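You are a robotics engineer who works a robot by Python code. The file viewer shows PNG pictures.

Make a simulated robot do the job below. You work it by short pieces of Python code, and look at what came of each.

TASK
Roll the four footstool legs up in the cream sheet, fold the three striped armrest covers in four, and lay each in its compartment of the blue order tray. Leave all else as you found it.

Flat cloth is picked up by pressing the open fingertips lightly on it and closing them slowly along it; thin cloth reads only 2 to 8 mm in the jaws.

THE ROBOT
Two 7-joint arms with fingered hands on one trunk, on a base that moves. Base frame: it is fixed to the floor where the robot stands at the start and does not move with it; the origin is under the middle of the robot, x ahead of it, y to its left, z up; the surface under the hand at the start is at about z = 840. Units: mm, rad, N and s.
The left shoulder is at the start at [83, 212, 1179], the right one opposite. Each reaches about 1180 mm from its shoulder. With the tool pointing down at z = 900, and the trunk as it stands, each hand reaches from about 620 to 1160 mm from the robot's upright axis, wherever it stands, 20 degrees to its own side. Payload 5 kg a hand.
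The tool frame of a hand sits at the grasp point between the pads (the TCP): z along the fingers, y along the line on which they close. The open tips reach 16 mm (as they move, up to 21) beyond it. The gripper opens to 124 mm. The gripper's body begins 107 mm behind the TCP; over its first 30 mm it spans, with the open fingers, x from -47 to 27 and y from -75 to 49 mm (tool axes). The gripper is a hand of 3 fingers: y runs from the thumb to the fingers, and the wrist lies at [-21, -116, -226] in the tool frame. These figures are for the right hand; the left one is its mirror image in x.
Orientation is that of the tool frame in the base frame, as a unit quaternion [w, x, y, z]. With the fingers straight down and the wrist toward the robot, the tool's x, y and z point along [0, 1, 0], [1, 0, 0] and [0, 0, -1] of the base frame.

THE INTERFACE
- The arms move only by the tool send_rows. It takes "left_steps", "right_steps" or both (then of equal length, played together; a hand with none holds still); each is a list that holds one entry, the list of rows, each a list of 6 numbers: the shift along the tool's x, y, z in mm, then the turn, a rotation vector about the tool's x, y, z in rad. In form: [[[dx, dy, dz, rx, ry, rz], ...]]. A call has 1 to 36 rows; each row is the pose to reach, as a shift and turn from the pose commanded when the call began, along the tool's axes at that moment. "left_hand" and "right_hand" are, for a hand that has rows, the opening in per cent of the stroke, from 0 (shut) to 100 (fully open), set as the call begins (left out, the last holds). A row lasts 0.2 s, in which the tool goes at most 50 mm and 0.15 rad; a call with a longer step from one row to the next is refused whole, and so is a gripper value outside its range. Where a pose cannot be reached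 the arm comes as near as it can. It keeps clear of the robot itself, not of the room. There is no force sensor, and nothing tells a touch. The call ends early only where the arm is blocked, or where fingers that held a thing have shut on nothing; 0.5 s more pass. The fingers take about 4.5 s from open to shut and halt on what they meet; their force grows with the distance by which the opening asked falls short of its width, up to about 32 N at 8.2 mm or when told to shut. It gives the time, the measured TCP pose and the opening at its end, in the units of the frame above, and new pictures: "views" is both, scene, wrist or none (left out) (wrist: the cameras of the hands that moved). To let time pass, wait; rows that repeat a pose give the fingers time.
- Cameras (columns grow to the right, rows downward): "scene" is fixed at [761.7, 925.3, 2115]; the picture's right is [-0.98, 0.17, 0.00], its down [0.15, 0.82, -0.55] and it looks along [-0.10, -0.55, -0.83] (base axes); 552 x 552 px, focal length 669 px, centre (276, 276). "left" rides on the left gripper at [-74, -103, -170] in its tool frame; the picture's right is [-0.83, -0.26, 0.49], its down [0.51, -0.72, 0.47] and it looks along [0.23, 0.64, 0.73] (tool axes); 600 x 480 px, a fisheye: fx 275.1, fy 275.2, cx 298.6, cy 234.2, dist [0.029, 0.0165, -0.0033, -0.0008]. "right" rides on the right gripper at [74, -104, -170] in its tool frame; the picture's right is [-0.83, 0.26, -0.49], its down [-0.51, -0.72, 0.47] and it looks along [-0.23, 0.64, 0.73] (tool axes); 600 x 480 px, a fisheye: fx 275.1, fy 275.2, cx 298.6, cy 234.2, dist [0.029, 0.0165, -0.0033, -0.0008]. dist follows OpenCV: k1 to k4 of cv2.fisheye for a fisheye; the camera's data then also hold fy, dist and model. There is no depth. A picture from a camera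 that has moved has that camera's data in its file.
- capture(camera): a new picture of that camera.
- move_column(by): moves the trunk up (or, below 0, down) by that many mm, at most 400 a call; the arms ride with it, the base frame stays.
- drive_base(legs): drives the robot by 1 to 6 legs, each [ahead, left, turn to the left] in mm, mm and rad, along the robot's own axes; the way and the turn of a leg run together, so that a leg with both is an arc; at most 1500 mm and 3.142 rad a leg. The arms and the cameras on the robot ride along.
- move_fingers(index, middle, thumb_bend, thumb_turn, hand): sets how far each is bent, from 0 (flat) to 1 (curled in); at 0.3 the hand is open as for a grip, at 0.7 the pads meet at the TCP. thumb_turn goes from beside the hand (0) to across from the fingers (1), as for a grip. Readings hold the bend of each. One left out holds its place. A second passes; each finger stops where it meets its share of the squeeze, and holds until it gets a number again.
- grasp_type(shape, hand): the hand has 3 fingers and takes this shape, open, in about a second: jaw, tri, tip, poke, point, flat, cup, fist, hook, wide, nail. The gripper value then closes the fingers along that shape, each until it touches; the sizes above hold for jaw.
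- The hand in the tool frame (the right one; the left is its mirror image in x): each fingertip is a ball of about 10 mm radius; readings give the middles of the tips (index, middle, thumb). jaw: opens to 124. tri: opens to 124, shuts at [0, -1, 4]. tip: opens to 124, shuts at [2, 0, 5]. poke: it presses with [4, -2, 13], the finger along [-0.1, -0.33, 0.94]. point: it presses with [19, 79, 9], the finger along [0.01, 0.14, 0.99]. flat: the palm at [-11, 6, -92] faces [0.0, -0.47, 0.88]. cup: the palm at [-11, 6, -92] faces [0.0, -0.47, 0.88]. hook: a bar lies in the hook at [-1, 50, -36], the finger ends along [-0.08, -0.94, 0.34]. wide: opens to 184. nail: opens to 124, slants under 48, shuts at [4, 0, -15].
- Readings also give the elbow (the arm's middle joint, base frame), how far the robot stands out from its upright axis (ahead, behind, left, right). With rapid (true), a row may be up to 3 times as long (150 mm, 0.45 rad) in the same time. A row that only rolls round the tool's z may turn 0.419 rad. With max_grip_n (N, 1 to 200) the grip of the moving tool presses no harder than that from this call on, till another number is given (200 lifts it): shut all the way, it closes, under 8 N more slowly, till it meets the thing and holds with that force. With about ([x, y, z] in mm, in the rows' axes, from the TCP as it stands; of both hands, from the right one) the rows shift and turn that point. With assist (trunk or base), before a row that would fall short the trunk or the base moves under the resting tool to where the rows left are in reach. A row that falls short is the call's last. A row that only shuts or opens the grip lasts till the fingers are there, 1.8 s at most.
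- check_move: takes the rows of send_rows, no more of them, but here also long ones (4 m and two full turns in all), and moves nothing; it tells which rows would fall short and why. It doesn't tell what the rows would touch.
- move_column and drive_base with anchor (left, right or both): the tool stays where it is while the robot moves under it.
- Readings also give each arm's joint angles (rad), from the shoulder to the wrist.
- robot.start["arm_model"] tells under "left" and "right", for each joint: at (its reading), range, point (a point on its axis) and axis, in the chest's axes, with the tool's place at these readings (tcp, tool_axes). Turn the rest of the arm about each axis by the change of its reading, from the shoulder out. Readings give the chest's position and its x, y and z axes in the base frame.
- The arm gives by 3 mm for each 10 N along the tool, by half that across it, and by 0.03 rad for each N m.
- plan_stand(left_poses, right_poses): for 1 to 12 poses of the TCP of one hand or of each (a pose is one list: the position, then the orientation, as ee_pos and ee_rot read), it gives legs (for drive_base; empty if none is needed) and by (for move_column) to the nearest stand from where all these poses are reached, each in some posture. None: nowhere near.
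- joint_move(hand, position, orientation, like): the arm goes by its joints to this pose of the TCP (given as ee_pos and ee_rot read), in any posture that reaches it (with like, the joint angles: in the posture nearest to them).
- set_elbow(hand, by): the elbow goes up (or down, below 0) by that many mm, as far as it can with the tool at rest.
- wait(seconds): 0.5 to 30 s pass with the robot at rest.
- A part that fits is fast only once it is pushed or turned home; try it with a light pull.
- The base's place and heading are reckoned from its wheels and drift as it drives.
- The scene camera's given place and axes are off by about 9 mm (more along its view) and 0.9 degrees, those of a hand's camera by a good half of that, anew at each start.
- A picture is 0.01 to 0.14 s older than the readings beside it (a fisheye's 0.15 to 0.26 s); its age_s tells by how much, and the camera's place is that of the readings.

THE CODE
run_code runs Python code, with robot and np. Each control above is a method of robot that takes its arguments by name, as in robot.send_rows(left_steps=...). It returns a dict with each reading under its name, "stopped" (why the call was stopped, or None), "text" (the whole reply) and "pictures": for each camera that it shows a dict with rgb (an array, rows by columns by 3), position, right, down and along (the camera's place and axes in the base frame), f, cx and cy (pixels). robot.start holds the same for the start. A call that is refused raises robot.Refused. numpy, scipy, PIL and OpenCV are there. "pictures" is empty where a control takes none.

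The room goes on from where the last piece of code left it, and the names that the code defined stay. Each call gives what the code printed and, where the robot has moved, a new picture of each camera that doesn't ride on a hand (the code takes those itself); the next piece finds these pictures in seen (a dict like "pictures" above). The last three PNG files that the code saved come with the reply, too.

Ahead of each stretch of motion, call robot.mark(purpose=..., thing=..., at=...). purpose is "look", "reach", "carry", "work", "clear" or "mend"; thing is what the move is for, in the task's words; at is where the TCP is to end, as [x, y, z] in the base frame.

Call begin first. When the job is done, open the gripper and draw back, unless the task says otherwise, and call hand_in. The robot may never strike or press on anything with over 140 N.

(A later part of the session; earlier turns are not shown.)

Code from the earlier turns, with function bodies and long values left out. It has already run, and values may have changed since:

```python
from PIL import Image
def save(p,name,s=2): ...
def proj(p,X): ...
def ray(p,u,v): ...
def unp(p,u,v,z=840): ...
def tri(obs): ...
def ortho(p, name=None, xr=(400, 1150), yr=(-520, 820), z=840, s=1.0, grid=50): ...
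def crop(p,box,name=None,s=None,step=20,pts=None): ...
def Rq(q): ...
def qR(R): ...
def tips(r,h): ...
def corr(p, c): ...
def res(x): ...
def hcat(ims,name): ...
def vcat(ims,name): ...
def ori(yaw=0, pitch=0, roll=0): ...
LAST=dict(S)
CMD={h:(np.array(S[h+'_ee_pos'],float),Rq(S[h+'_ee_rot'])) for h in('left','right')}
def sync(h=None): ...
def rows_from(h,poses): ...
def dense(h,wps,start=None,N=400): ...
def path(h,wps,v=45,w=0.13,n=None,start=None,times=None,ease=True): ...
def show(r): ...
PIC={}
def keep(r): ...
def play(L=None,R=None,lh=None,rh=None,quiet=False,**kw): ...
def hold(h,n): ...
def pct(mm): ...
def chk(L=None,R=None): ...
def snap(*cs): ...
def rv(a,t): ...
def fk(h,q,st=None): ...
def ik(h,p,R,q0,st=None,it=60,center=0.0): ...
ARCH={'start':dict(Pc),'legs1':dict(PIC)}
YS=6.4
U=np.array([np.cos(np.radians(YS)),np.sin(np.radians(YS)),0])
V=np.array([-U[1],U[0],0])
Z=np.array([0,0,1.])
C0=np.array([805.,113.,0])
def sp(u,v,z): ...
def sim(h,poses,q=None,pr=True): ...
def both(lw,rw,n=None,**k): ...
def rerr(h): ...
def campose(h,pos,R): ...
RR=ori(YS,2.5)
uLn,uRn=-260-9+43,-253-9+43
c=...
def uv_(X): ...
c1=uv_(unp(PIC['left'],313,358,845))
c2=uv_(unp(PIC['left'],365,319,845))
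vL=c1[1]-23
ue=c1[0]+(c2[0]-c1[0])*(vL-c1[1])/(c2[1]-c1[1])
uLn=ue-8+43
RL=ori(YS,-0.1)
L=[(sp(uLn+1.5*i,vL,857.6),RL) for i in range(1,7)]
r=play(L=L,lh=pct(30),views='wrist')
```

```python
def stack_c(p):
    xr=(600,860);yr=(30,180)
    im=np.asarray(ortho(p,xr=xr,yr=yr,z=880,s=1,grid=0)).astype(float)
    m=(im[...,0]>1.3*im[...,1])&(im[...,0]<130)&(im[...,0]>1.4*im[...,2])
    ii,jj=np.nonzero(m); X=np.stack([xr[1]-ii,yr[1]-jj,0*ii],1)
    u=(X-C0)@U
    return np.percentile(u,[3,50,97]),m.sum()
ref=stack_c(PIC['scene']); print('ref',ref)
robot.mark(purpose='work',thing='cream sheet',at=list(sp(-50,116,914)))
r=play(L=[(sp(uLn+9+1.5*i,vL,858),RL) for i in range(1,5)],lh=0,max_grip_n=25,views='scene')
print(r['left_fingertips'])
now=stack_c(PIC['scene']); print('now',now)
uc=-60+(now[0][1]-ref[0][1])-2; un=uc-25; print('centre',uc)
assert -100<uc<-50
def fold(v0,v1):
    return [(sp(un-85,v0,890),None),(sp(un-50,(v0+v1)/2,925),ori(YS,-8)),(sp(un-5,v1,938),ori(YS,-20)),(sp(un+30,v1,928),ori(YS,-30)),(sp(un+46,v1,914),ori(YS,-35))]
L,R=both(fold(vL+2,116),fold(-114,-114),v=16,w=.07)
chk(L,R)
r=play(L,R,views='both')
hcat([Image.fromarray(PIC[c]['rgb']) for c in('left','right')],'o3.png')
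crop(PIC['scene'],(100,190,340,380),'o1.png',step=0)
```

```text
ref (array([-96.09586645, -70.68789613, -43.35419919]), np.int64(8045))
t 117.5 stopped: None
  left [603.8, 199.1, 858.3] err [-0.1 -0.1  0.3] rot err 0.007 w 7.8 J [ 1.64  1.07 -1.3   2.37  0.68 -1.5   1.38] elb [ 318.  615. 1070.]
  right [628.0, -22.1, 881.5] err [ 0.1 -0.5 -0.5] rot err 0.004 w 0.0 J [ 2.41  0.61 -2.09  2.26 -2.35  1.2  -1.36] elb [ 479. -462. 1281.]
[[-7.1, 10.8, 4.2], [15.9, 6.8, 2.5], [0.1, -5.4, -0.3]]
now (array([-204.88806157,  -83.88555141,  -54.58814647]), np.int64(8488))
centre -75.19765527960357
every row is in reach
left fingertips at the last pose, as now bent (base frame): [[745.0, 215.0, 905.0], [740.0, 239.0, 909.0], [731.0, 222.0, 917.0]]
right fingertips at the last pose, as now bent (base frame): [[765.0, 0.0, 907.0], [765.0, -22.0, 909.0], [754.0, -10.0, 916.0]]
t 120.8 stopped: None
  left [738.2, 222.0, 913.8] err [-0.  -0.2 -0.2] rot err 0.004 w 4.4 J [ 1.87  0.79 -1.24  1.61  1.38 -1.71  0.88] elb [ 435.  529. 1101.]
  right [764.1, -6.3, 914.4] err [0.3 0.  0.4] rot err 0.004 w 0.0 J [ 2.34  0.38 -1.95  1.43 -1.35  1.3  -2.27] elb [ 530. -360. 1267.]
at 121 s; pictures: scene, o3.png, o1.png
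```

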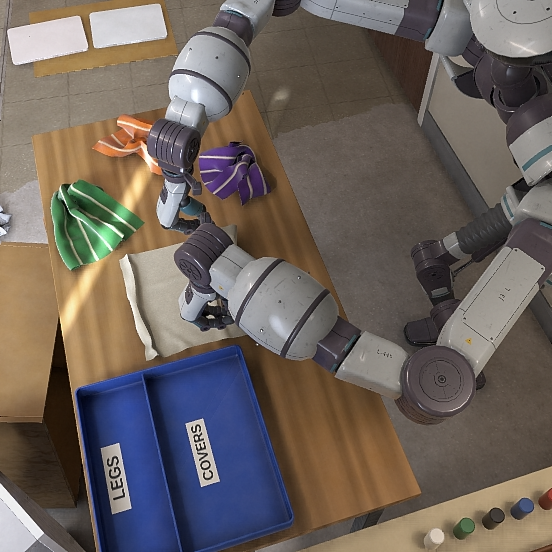

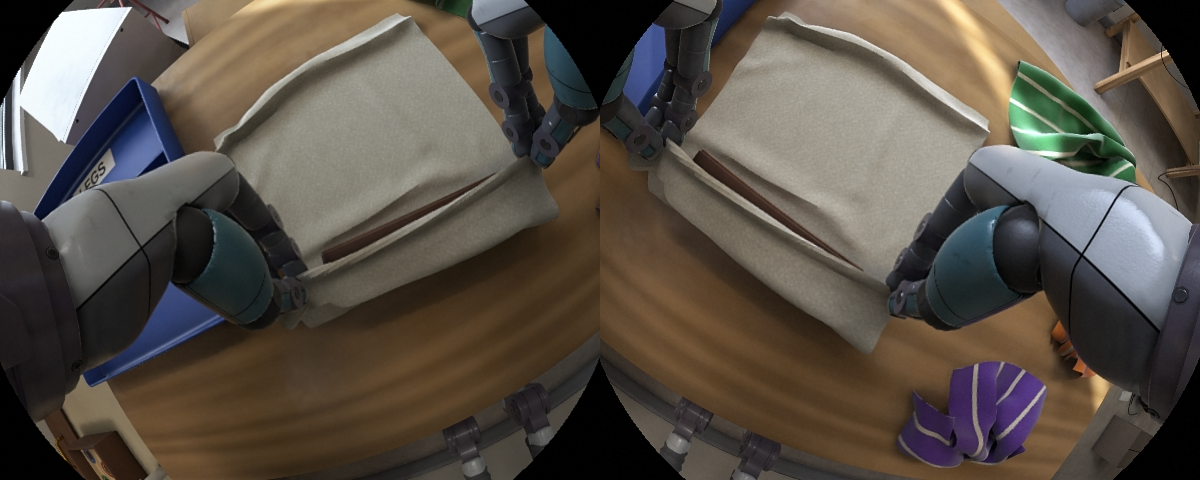

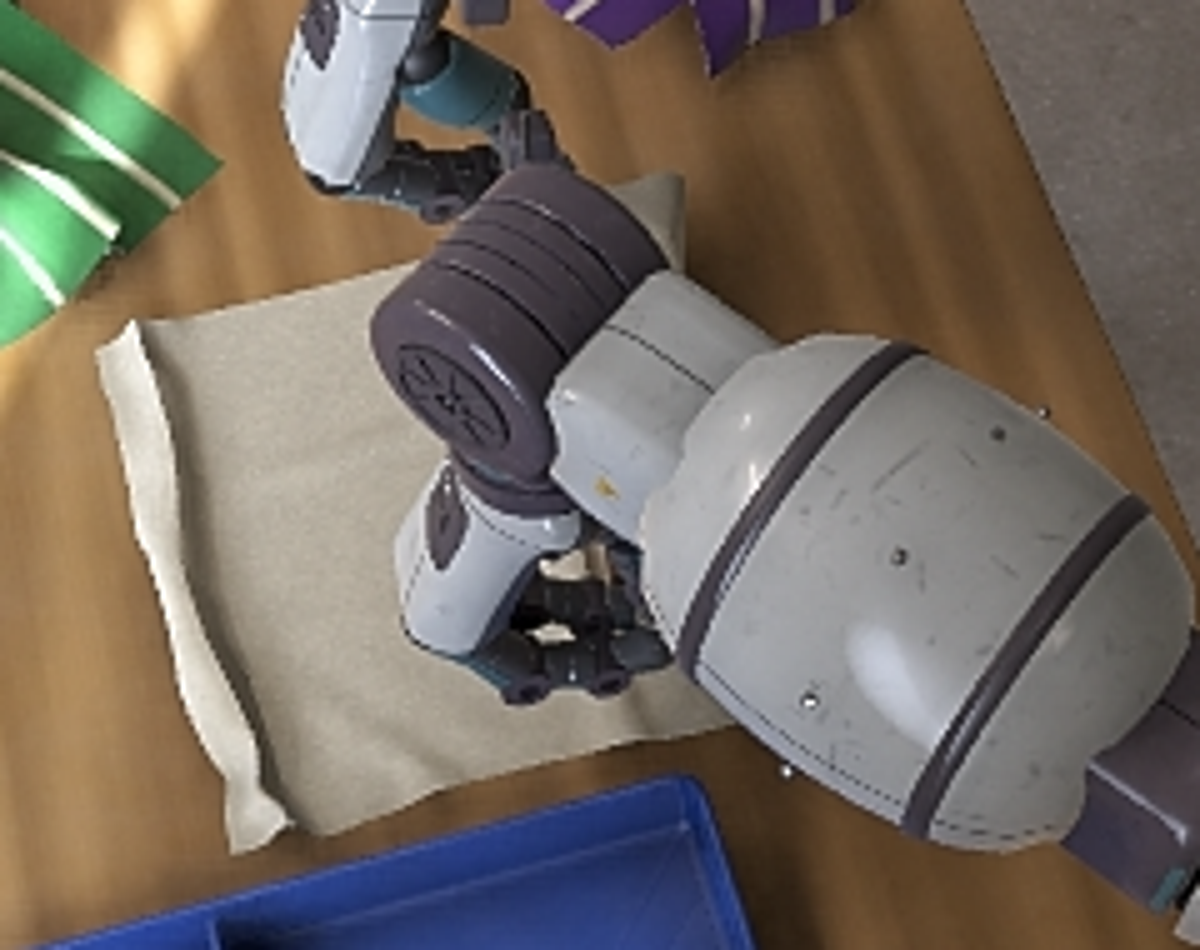

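```python
snap('left','right')
hcat([ortho(PIC[c],xr=(660,860),yr=(-30,260),z=893,s=2.4,grid=20) for c in('left','right')],'o1.png')
hcat([crop(PIC['left'],(260,130,580,350),s=2,step=0),crop(PIC['right'],(20,130,340,370),s=2,step=0)],'o2.png')
```

```text
at 125 s; pictures: o1.png, o2.png
```

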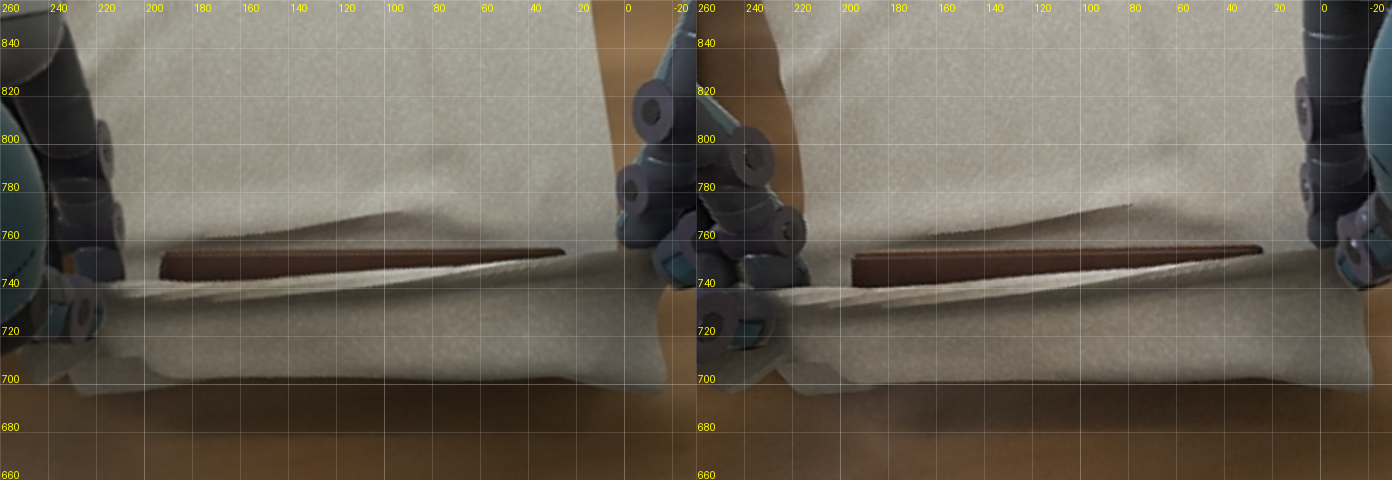

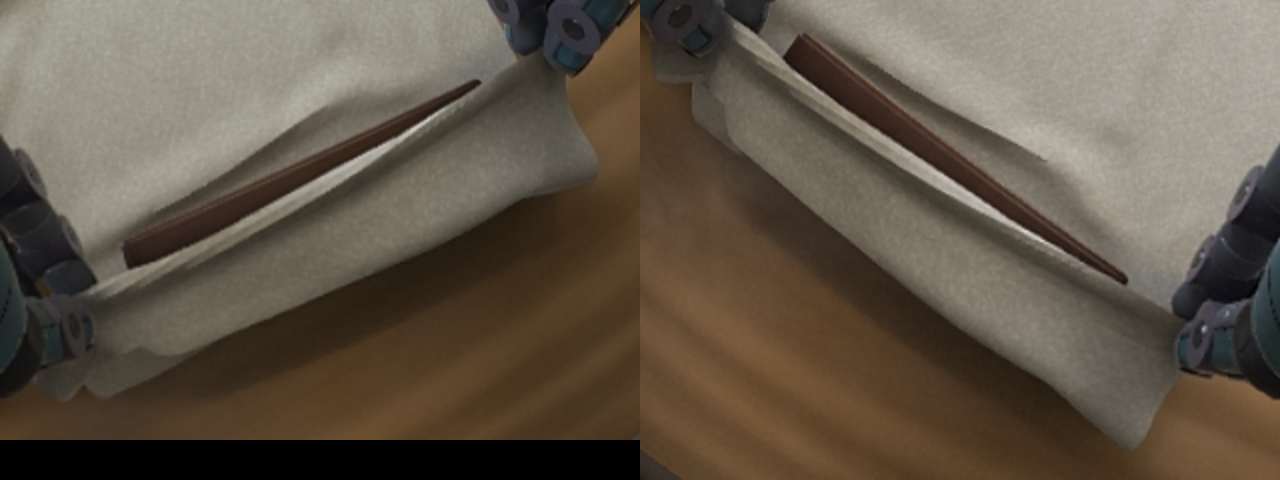

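```python
print(uv_(unp(PIC['scene'],146.5,360,847)),uv_(unp(PIC['scene'],119,260.5,847)))
pl=uv_(CMD['left'][0])[0];pr=uv_(CMD['right'][0])[0]
L,R=both([(sp(pl+4,116,905),ori(YS,-45))],[(sp(pr+8,-114,905),ori(YS,-45))],n=3)
chk(L,R)
play(L,R,quiet=True)
robot.mark(purpose='reach',thing='cream sheet',at=list(sp(108,116,890)))
play(hold('left',1),hold('right',1),lh=pct(28),rh=pct(28),quiet=True)
def go(p,v): return [(sp(p+30,v,906),ori(YS,-42)),(sp(p+60,v,925),ori(YS,-30)),(sp(95,v,925),ori(YS,-6)),(sp(106,v,900),ori(YS,0))]
L,R=both(go(pl,117),go(pr+4,-114),v=28,w=.1)
r=play(L,R,lh=pct(56),rh=pct(56),views='both')
hcat([Image.fromarray(PIC[c]['rgb']) for c in('left','right')],'o3.png')
hcat([ortho(PIC['left'],xr=(820,990),yr=(140,300),z=850,s=4,grid=20),ortho(PIC['right'],xr=(820,990),yr=(-50,110),z=850,s=4,grid=20)],'o1.png')
crop(PIC['scene'],(100,190,340,380),'o2.png',step=0)
```

```text
[137.28557049 143.19336494] [ 153.30599215 -126.2982595 ]
every row is in reach
left fingertips at the last pose, as now bent (base frame): [[747.0, 216.0, 895.0], [743.0, 238.0, 900.0], [736.0, 222.0, 909.0]]
right fingertips at the last pose, as now bent (base frame): [[771.0, 1.0, 898.0], [772.0, -21.0, 900.0], [763.0, -8.0, 909.0]]
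t 133.3 stopped: None
  left [896.6, 241.5, 900.0] err [-0.7  0.4  0. ] rot err 0.006 w 52.9 J [ 1.84  0.78 -1.27  1.58  0.87 -1.26  0.92] elb [ 435.  525. 1089.]
  right [923.5, 10.9, 900.1] err [ 0.5 -0.6  0.1] rot err 0.003 w 53.6 J [ 2.34  0.34 -2.06  1.39 -1.9   0.85 -1.98] elb [ 536. -341. 1268.]
at 133 s; pictures: scene, o3.png, o1.png, o2.png
```

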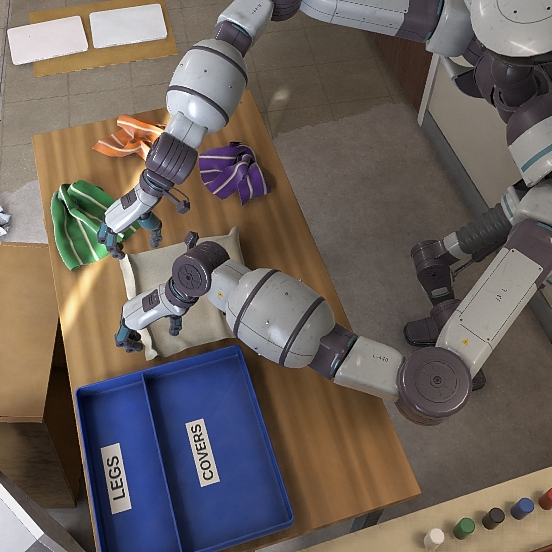

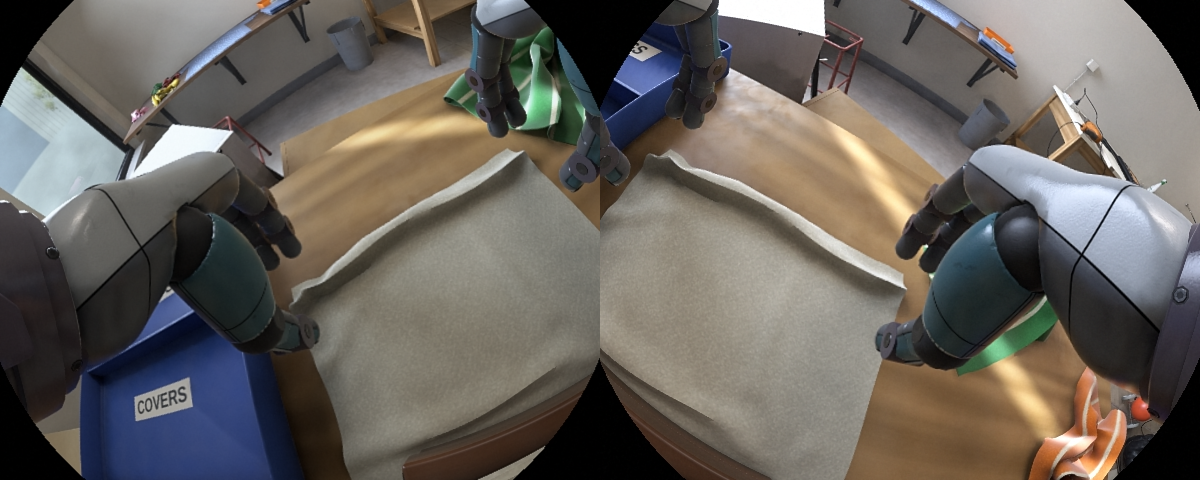

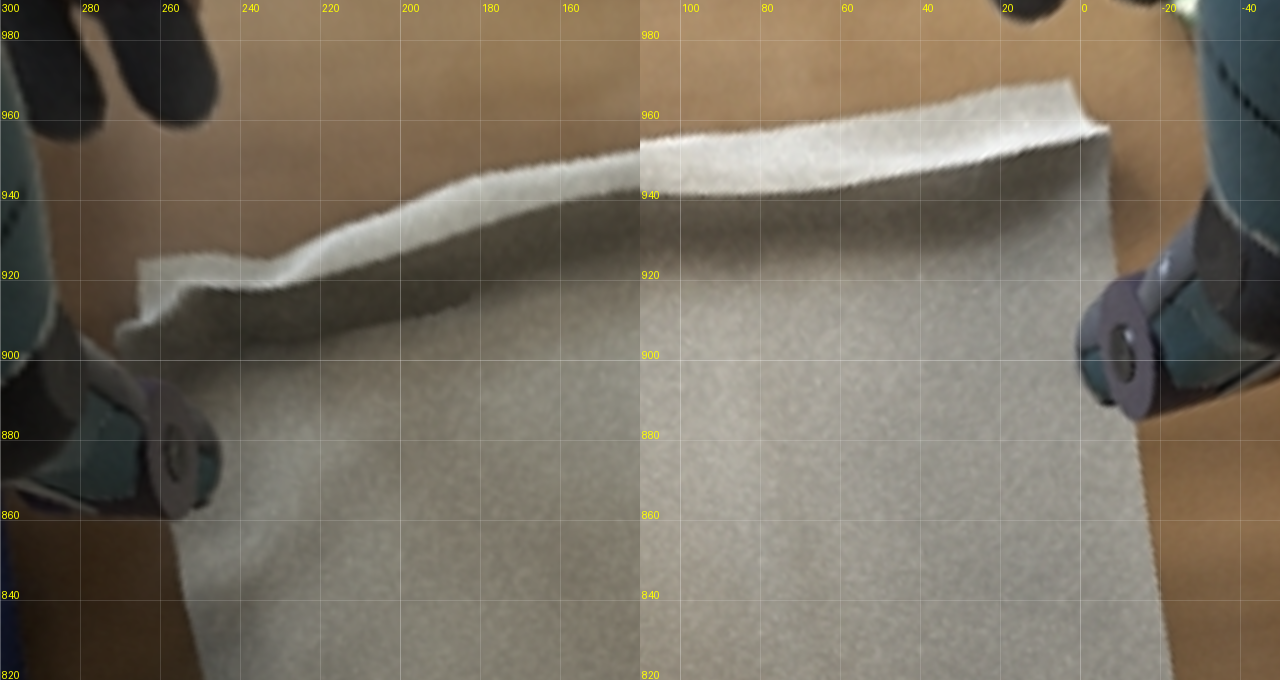

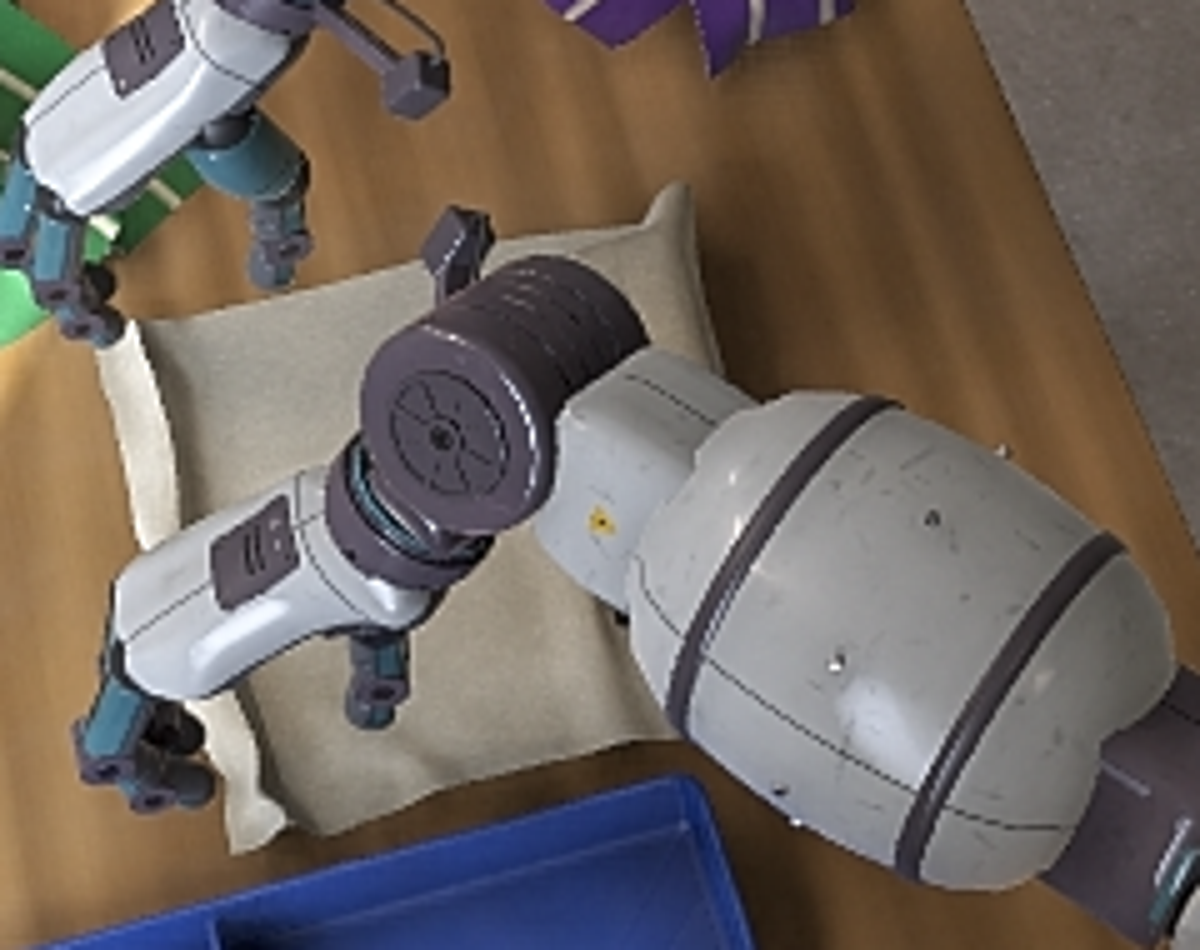

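```python
RL=ori(YS,-0.5);RR=ori(YS,0.6)
pL=np.array([910,241,0.]);pR=np.array([946,20,0.])
robot.mark(purpose='work',thing='cream sheet',at=[910,241,859])
L,R=both([(pL+Z*880,RL),(pL+Z*859,None)],[(pR+Z*880,RR),(pR+Z*859.5,None)],v=14)
r=play(L,R,lh=pct(40),rh=pct(40),views='wrist'); A1=dict(PIC)
L=[(pL+Z*859-U*1.2*i,RL) for i in range(1,9)];R=[(pR+Z*859.5-U*1.2*i,RR) for i in range(1,9)]
r=play(L,R,lh=0,rh=0,max_grip_n=25); print(r['left_fingertips'],r['right_fingertips'])
L,R=both([(pL+Z*895-U*22,None)],[(pR+Z*895-U*24,None)],n=4)
r=play(L,R,views='both')
vcat([Image.fromarray(np.hstack([A[c]['rgb'] for c in('left','right')])) for A in (A1,PIC)],'o3.png')
hcat([ortho(PIC[c],xr=(700,940),yr=(-30,260),z=893,s=2.4,grid=20) for c in('left','right')],'o1.png')
```

```text
t 134.9 stopped: None
  left [909.1, 241.1, 860.1] err [-0.9  0.1  1.1] rot err 0.006 w 40.0 J [ 1.79  0.75 -1.27  1.51  0.84 -1.21  0.91] elb [ 439.  514. 1071.]
  right [946.8, 19.6, 861.1] err [ 0.8 -0.4  1.6] rot err 0.006 w 40.0 J [ 2.27  0.29 -2.06  1.28 -1.92  0.81 -2.  ] elb [ 547. -318. 1237.]
t 137.0 stopped: None
  left [899.7, 240.2, 860.5] err [-0.8  0.3  1.5] rot err 0.005 w 0.0 J [ 1.8   0.77 -1.29  1.55  0.84 -1.22  0.93] elb [ 435.  520. 1073.]
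  right [936.8, 18.2, 861.6] err [ 0.3 -0.7  2.1] rot err 0.003 w 0.0 J [ 2.3   0.3  -2.08  1.32 -1.93  0.81 -1.96] elb [ 545. -323. 1244.]
[[-8.8, 7.3, 6.9], [15.7, 3.5, 6.8], [0.6, -10.4, 4.5]] [[9.0, 5.6, 5.8], [-15.4, 4.9, 4.6], [0.3, -12.0, 5.5]]
t 138.3 stopped: None
  left [887.6, 238.9, 895.5] err [-0.5  0.4  0.5] rot err 0.005 w 0.0 J [ 1.83  0.79 -1.26  1.6   0.87 -1.27  0.93] elb [ 432.  527. 1085.]
  right [923.0, 16.9, 895.0] err [ 0.9 -0.4  0. ] rot err 0.003 w 0.0 J [ 2.34  0.33 -2.06  1.39 -1.92  0.85 -1.96] elb [ 538. -337. 1266.]
at 138 s; pictures: scene, o3.png, o1.png
```

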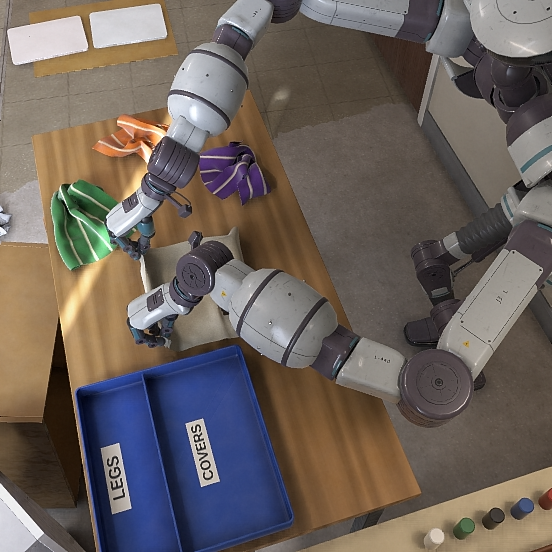

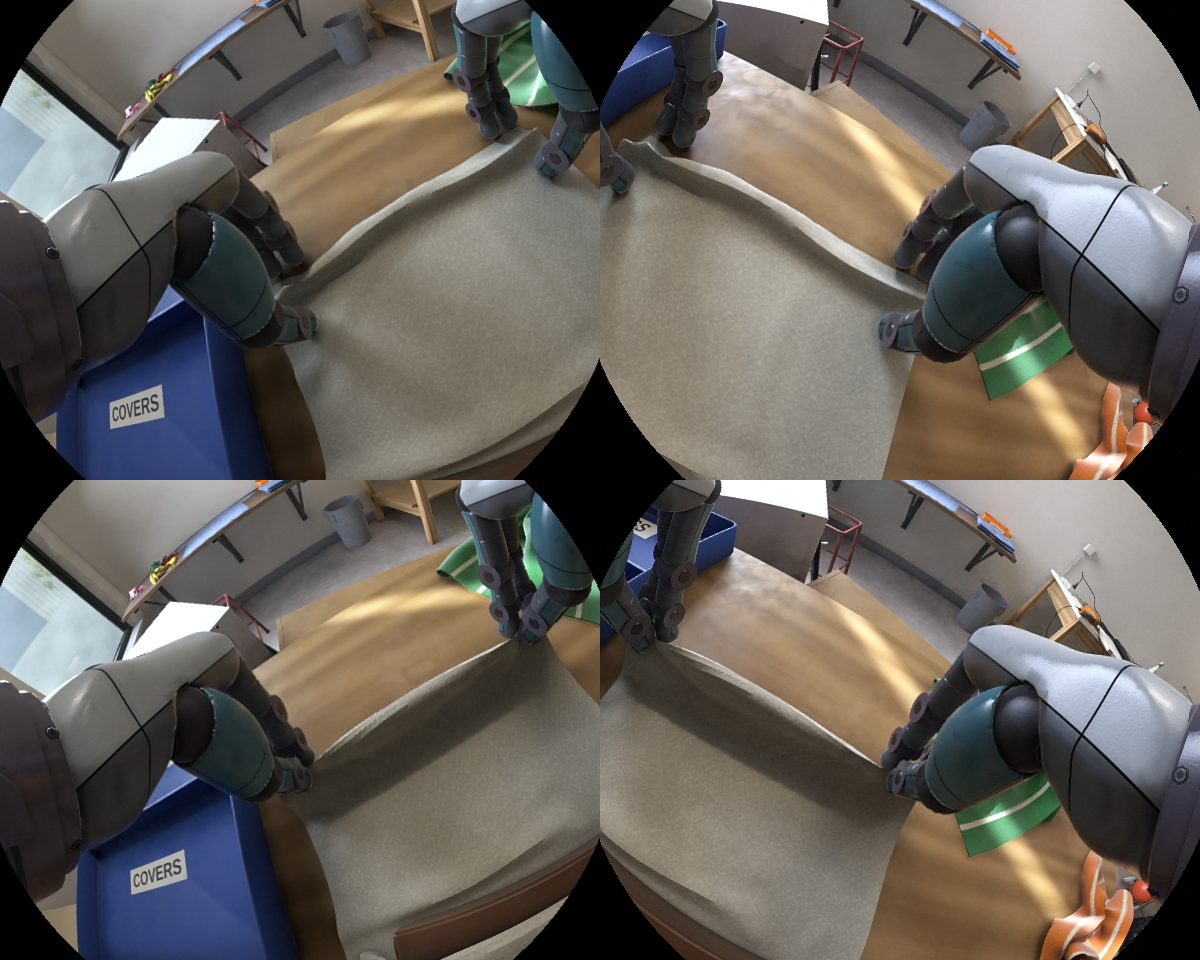

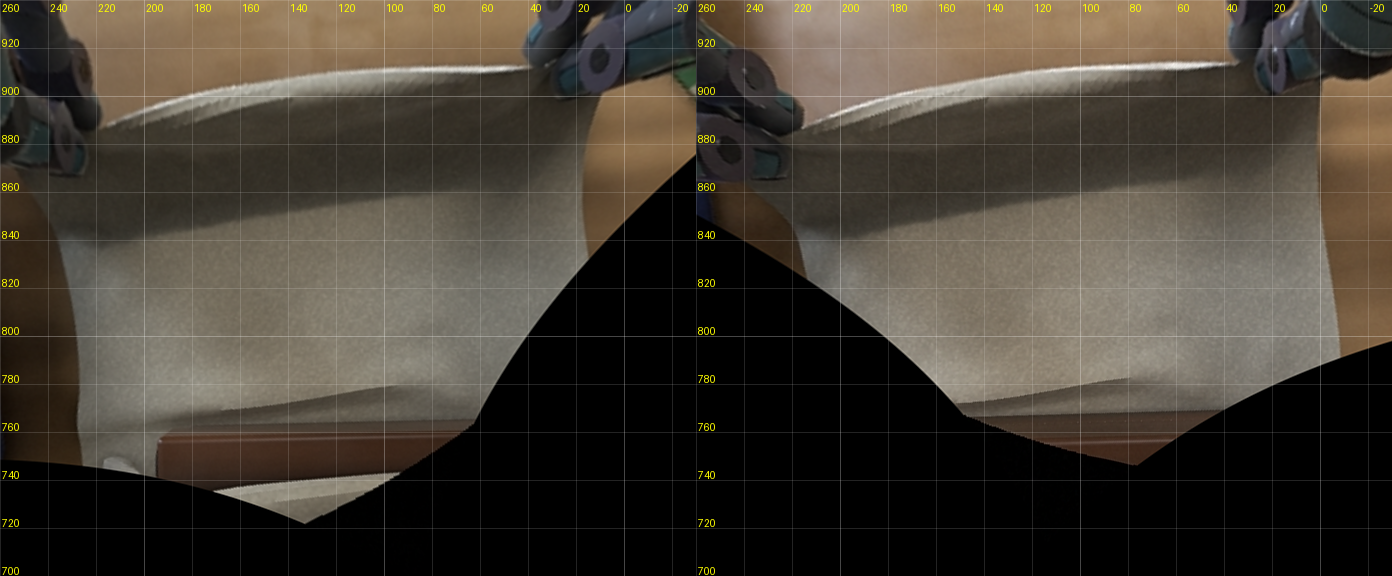

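```python
robot.mark(purpose='work',thing='cream sheet',at=[684,221,898])
Lw=[([852,235,935],ori(5,5)),([800,230,966],ori(4,12)),([750,226,974],ori(3,20)),([708,223,956],ori(2,27)),([686,221,922],ori(1,32)),([683,221,900],ori(1,35))]
Rw=[([880,14,945],ori(5,5)),([818,9,990],ori(4,12)),([750,4,1003],ori(3,20)),([690,1,975],ori(2,27)),([657,-1,925],ori(1,32)),([660,-1,885],ori(1,35))]
L,R=both(Lw,Rw,times=[2.2,2.4,2.2,2.2,2.2,2])
chk(L,R); sim('left',L);sim('right',R)
r=play(L,R,views='both')
hcat([Image.fromarray(PIC[c]['rgb']) for c in('left','right')],'o3.png')
crop(PIC['scene'],(140,190,340,380),'o2.png',step=0)
```

```text
every row is in reach
left fingertips at the last pose, as now bent (base frame): [[690.0, 211.0, 898.0], [686.0, 236.0, 897.0], [676.0, 220.0, 890.0]]
right fingertips at the last pose, as now bent (base frame): [[667.0, 10.0, 883.0], [663.0, -17.0, 883.0], [656.0, -1.0, 877.0]]
left max err 0.2 0.000 lowest elbow [ 269.  637. 1058.] end q [ 1.5   1.16 -1.33  2.38 -0.09 -1.22  1.52] end elbow [ 269.  637. 1058.]
right max err 1.4 0.008 lowest elbow [ 534. -344. 1275.] end q [ 2.59  0.15 -2.53  2.32 -2.82  1.57 -0.55] end elbow [ 521. -261. 1369.]
t 142.1 stopped: None
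  left [682.0, 220.4, 900.6] err [-1.  -0.6  0.6] rot err 0.008 w 0.0 J [ 1.5   1.16 -1.33  2.38 -0.08 -1.23  1.51] elb [ 270.  637. 1058.]
  right [660.4, -0.9, 885.2] err [0.4 0.1 0.2] rot err 0.005 w 0.0 J [ 2.56  0.2  -2.5   2.31 -2.85  1.58 -0.61] elb [ 524. -285. 1353.]
at 142 s; pictures: scene, o3.png, o2.png
```

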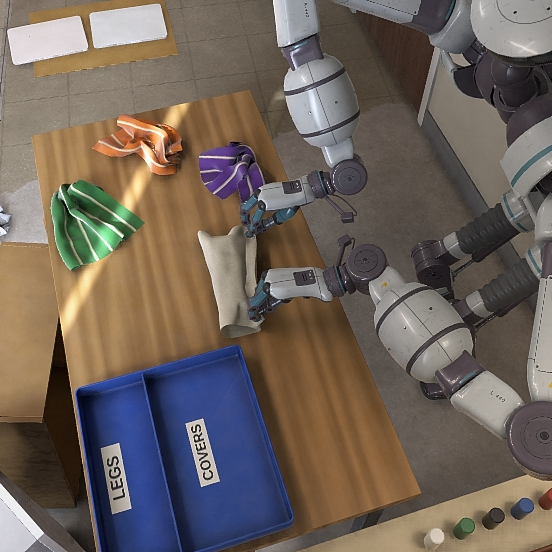

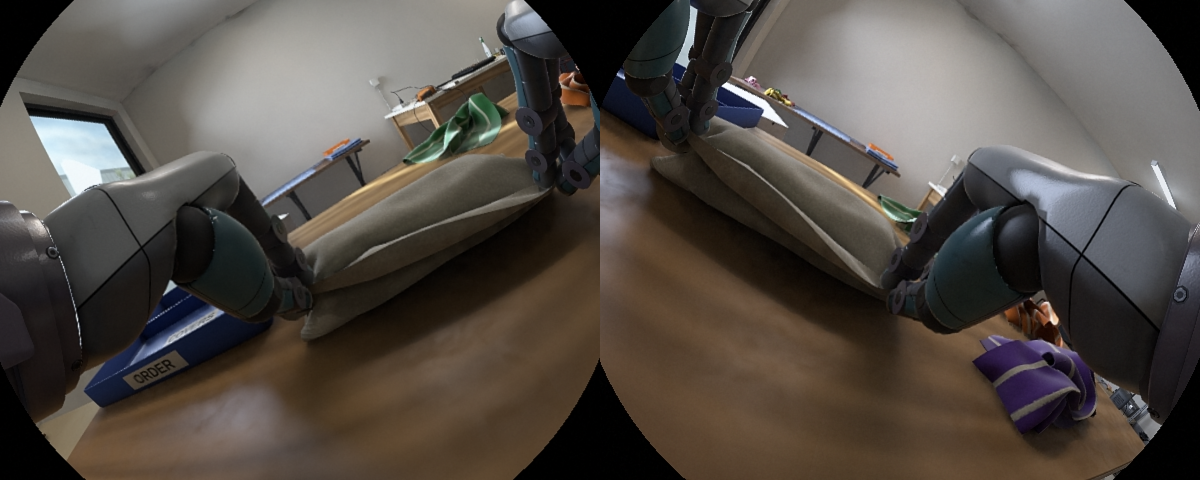

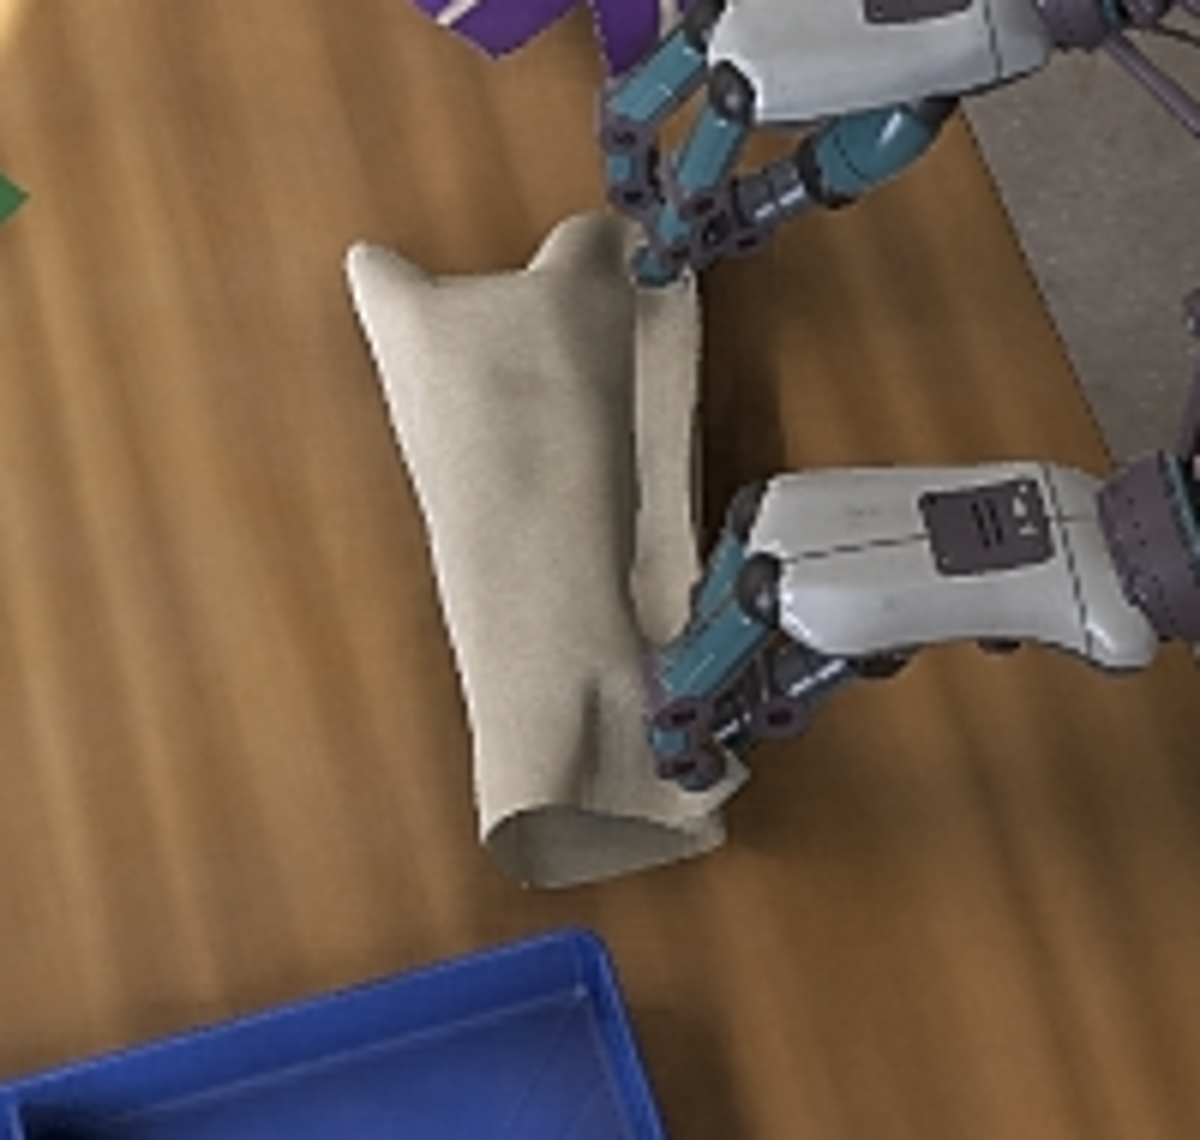

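```python
snap()
ortho(PIC['scene'],'o1.png',xr=(600,840),yr=(-70,290),z=875,s=3.5,grid=20)
hcat([crop(PIC['left'],(280,130,600,360),s=2,step=0),crop(PIC['right'],(20,80,340,330),s=2,step=0)],'o2.png')
```

```text
at 146 s; pictures: o1.png, o2.png
```

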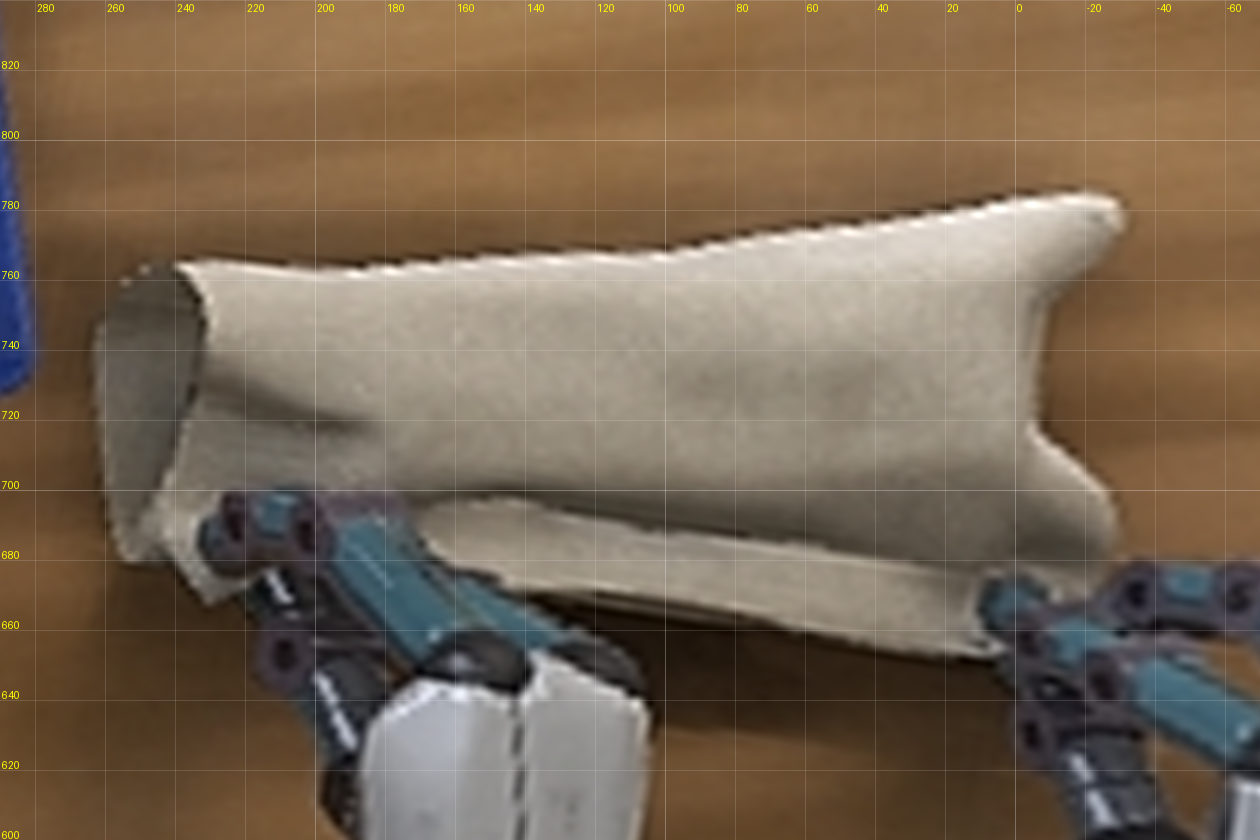

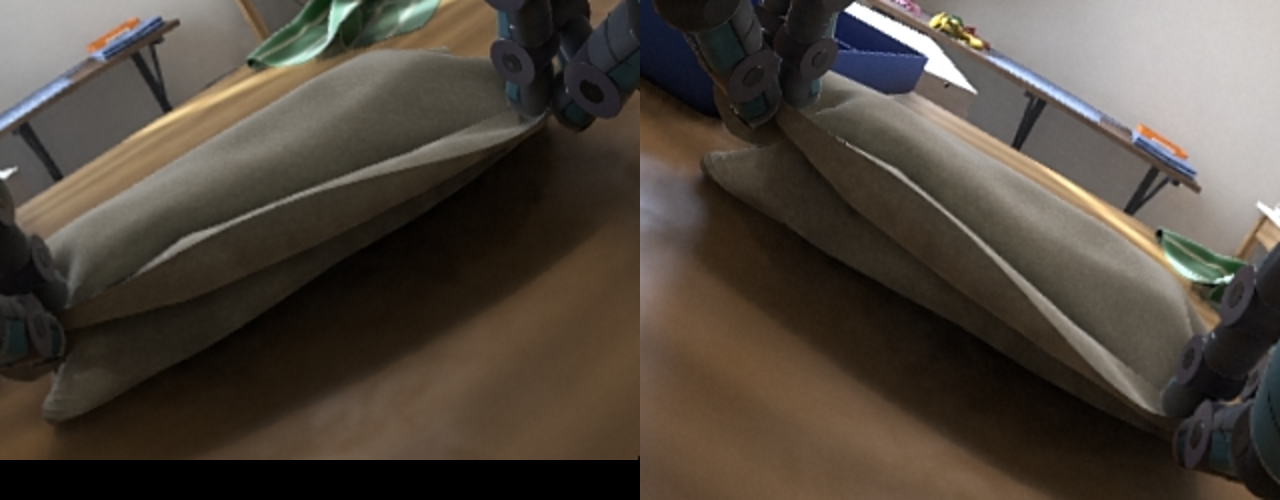

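```python
L,R=both([([683,221,879],ori(1,35))],[([638,-1,877],ori(1,35))],n=4)
chk(L,R)
r=play(L,R,views='scene')
a=ortho(PIC['scene'],xr=(590,820),yr=(-70,290),z=875,s=3,grid=20)
robot.mark(purpose='clear',thing='cream sheet',at=[640,250,930])
play(hold('left',1),hold('right',1),lh=pct(22),rh=pct(22),quiet=True)
L,R=both([([660,224,884],None),([640,250,925],ori(1,25))],[([615,-3,882],None),([610,-50,925],ori(1,25))],v=18)
chk(L,R)
r=play(L,R,views='both')
vcat([a,ortho(PIC['scene'],xr=(590,820),yr=(-70,290),z=875,s=3,grid=20)],'o1.png')
hcat([Image.fromarray(PIC[c]['rgb']) for c in('left','right')],'o3.png')
```

```text
every row is in reach
left fingertips at the last pose, as now bent (base frame): [[690.0, 211.0, 877.0], [686.0, 236.0, 876.0], [676.0, 220.0, 869.0]]
right fingertips at the last pose, as now bent (base frame): [[645.0, 10.0, 875.0], [641.0, -17.0, 876.0], [634.0, -1.0, 869.0]]
t 147.9 stopped: None
  left [682.5, 220.0, 879.1] err [-0.5 -1.   0.1] rot err 0.008 w 0.0 J [ 1.47  1.15 -1.34  2.36 -0.13 -1.21  1.53] elb [ 269.  634. 1048.]
  right [638.8, -1.2, 877.0] err [ 0.8 -0.2  0. ] rot err 0.003 w 0.0 J [ 2.53  0.18 -2.51  2.35 -2.86  1.65 -0.58] elb [ 529. -274. 1343.]
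every row is in reach
left fingertips at the last pose, as now bent (base frame): [[659.0, 241.0, 930.0], [658.0, 265.0, 930.0], [626.0, 249.0, 917.0]]
right fingertips at the last pose, as now bent (base frame): [[631.0, -42.0, 929.0], [631.0, -65.0, 929.0], [592.0, -50.0, 913.0]]
t 151.3 stopped: None
  left [639.1, 249.8, 924.9] err [-0.9 -0.2 -0.1] rot err 0.005 w 21.5 J [ 1.6   1.28 -1.3   2.47  0.25 -1.22  1.41] elb [ 235.  660. 1104.]
  right [610.6, -50.2, 925.0] err [ 0.6 -0.2  0. ] rot err 0.003 w 22.9 J [ 2.57  0.51 -2.34  2.48 -2.76  1.49 -0.89] elb [ 480. -422. 1346.]
at 151 s; pictures: scene, o1.png, o3.png
```

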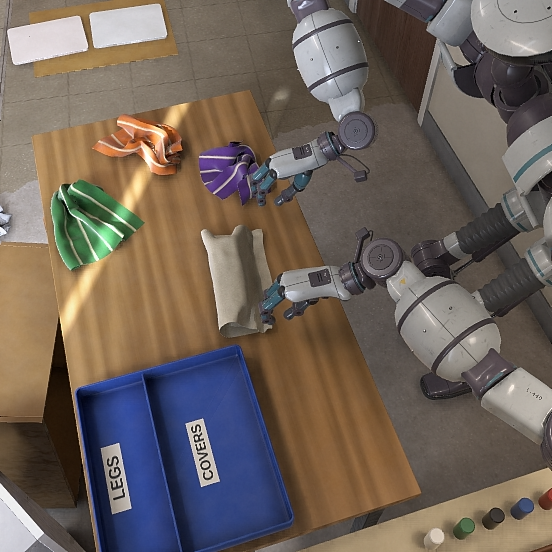

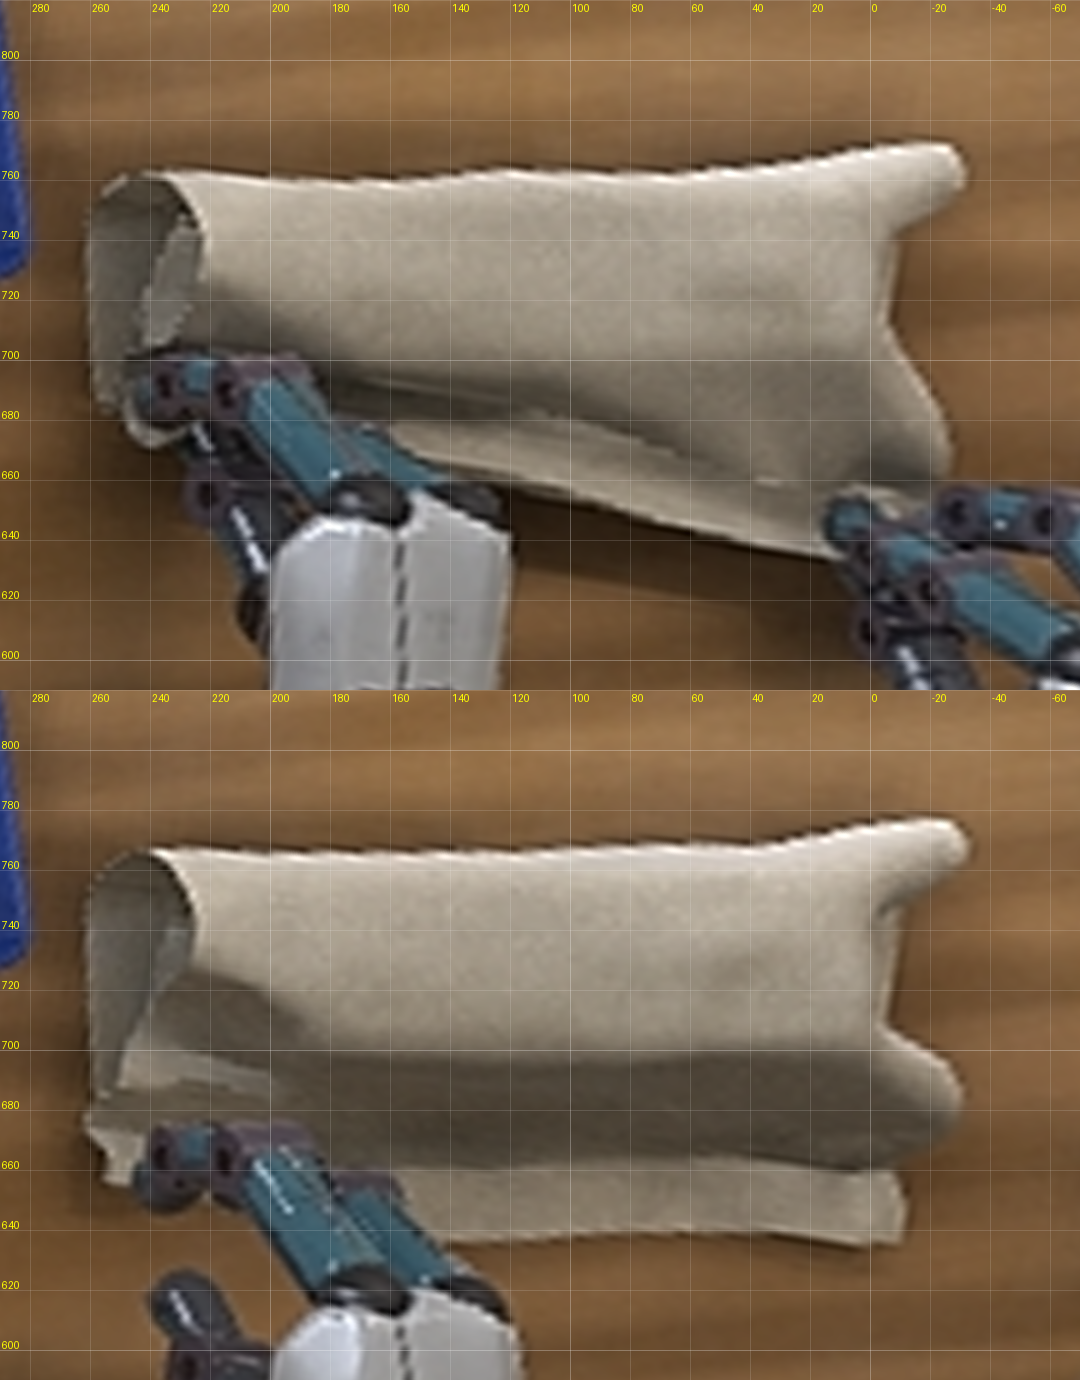

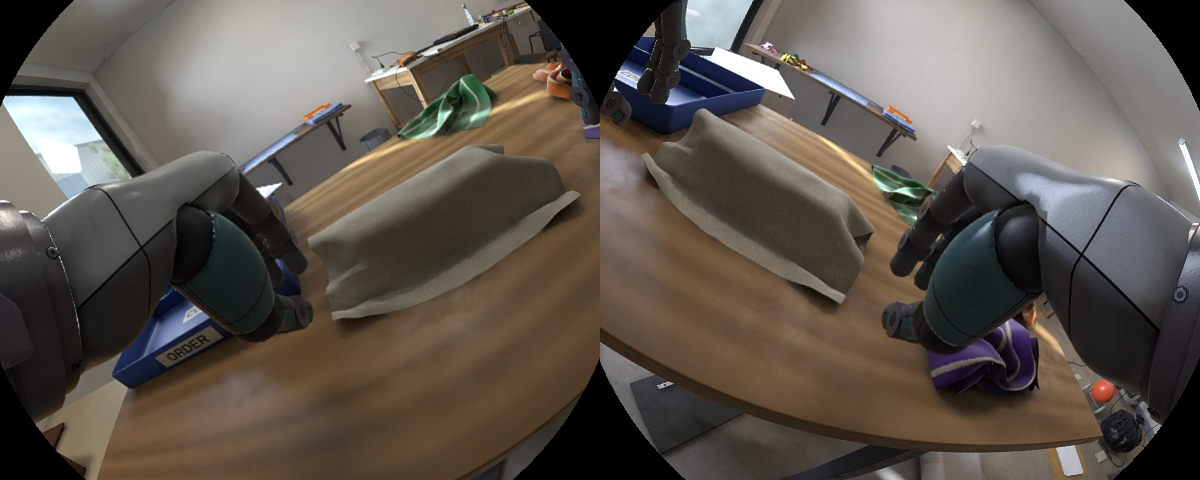

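```python
snap()
A=ARCH['start']
# tray rim corners
print(tri([(A['scene'],76.0,389.5),(A['right'],100.3,37.0)]))
print(tri([(A['scene'],142.7,374.0),(A['right'],60.0,59.0)]))
ortho(PIC['scene'],'o1.png',xr=(650,1100),yr=(260,740),z=895,s=2.4,grid=20)
crop(PIC['scene'],(60,330,310,552),'o2.png',s=5)
ortho(PIC['scene'],'o3.png',xr=(590,820),yr=(-70,290),z=895,s=3,grid=20)
```

```text
(array([1063.6,  330.9,  884.5]), array([0.8, 0.8]))
(array([930.4, 317.9, 879.2]), array([0.7, 0.7]))
at 151 s; pictures: o1.png, o2.png, o3.png
```

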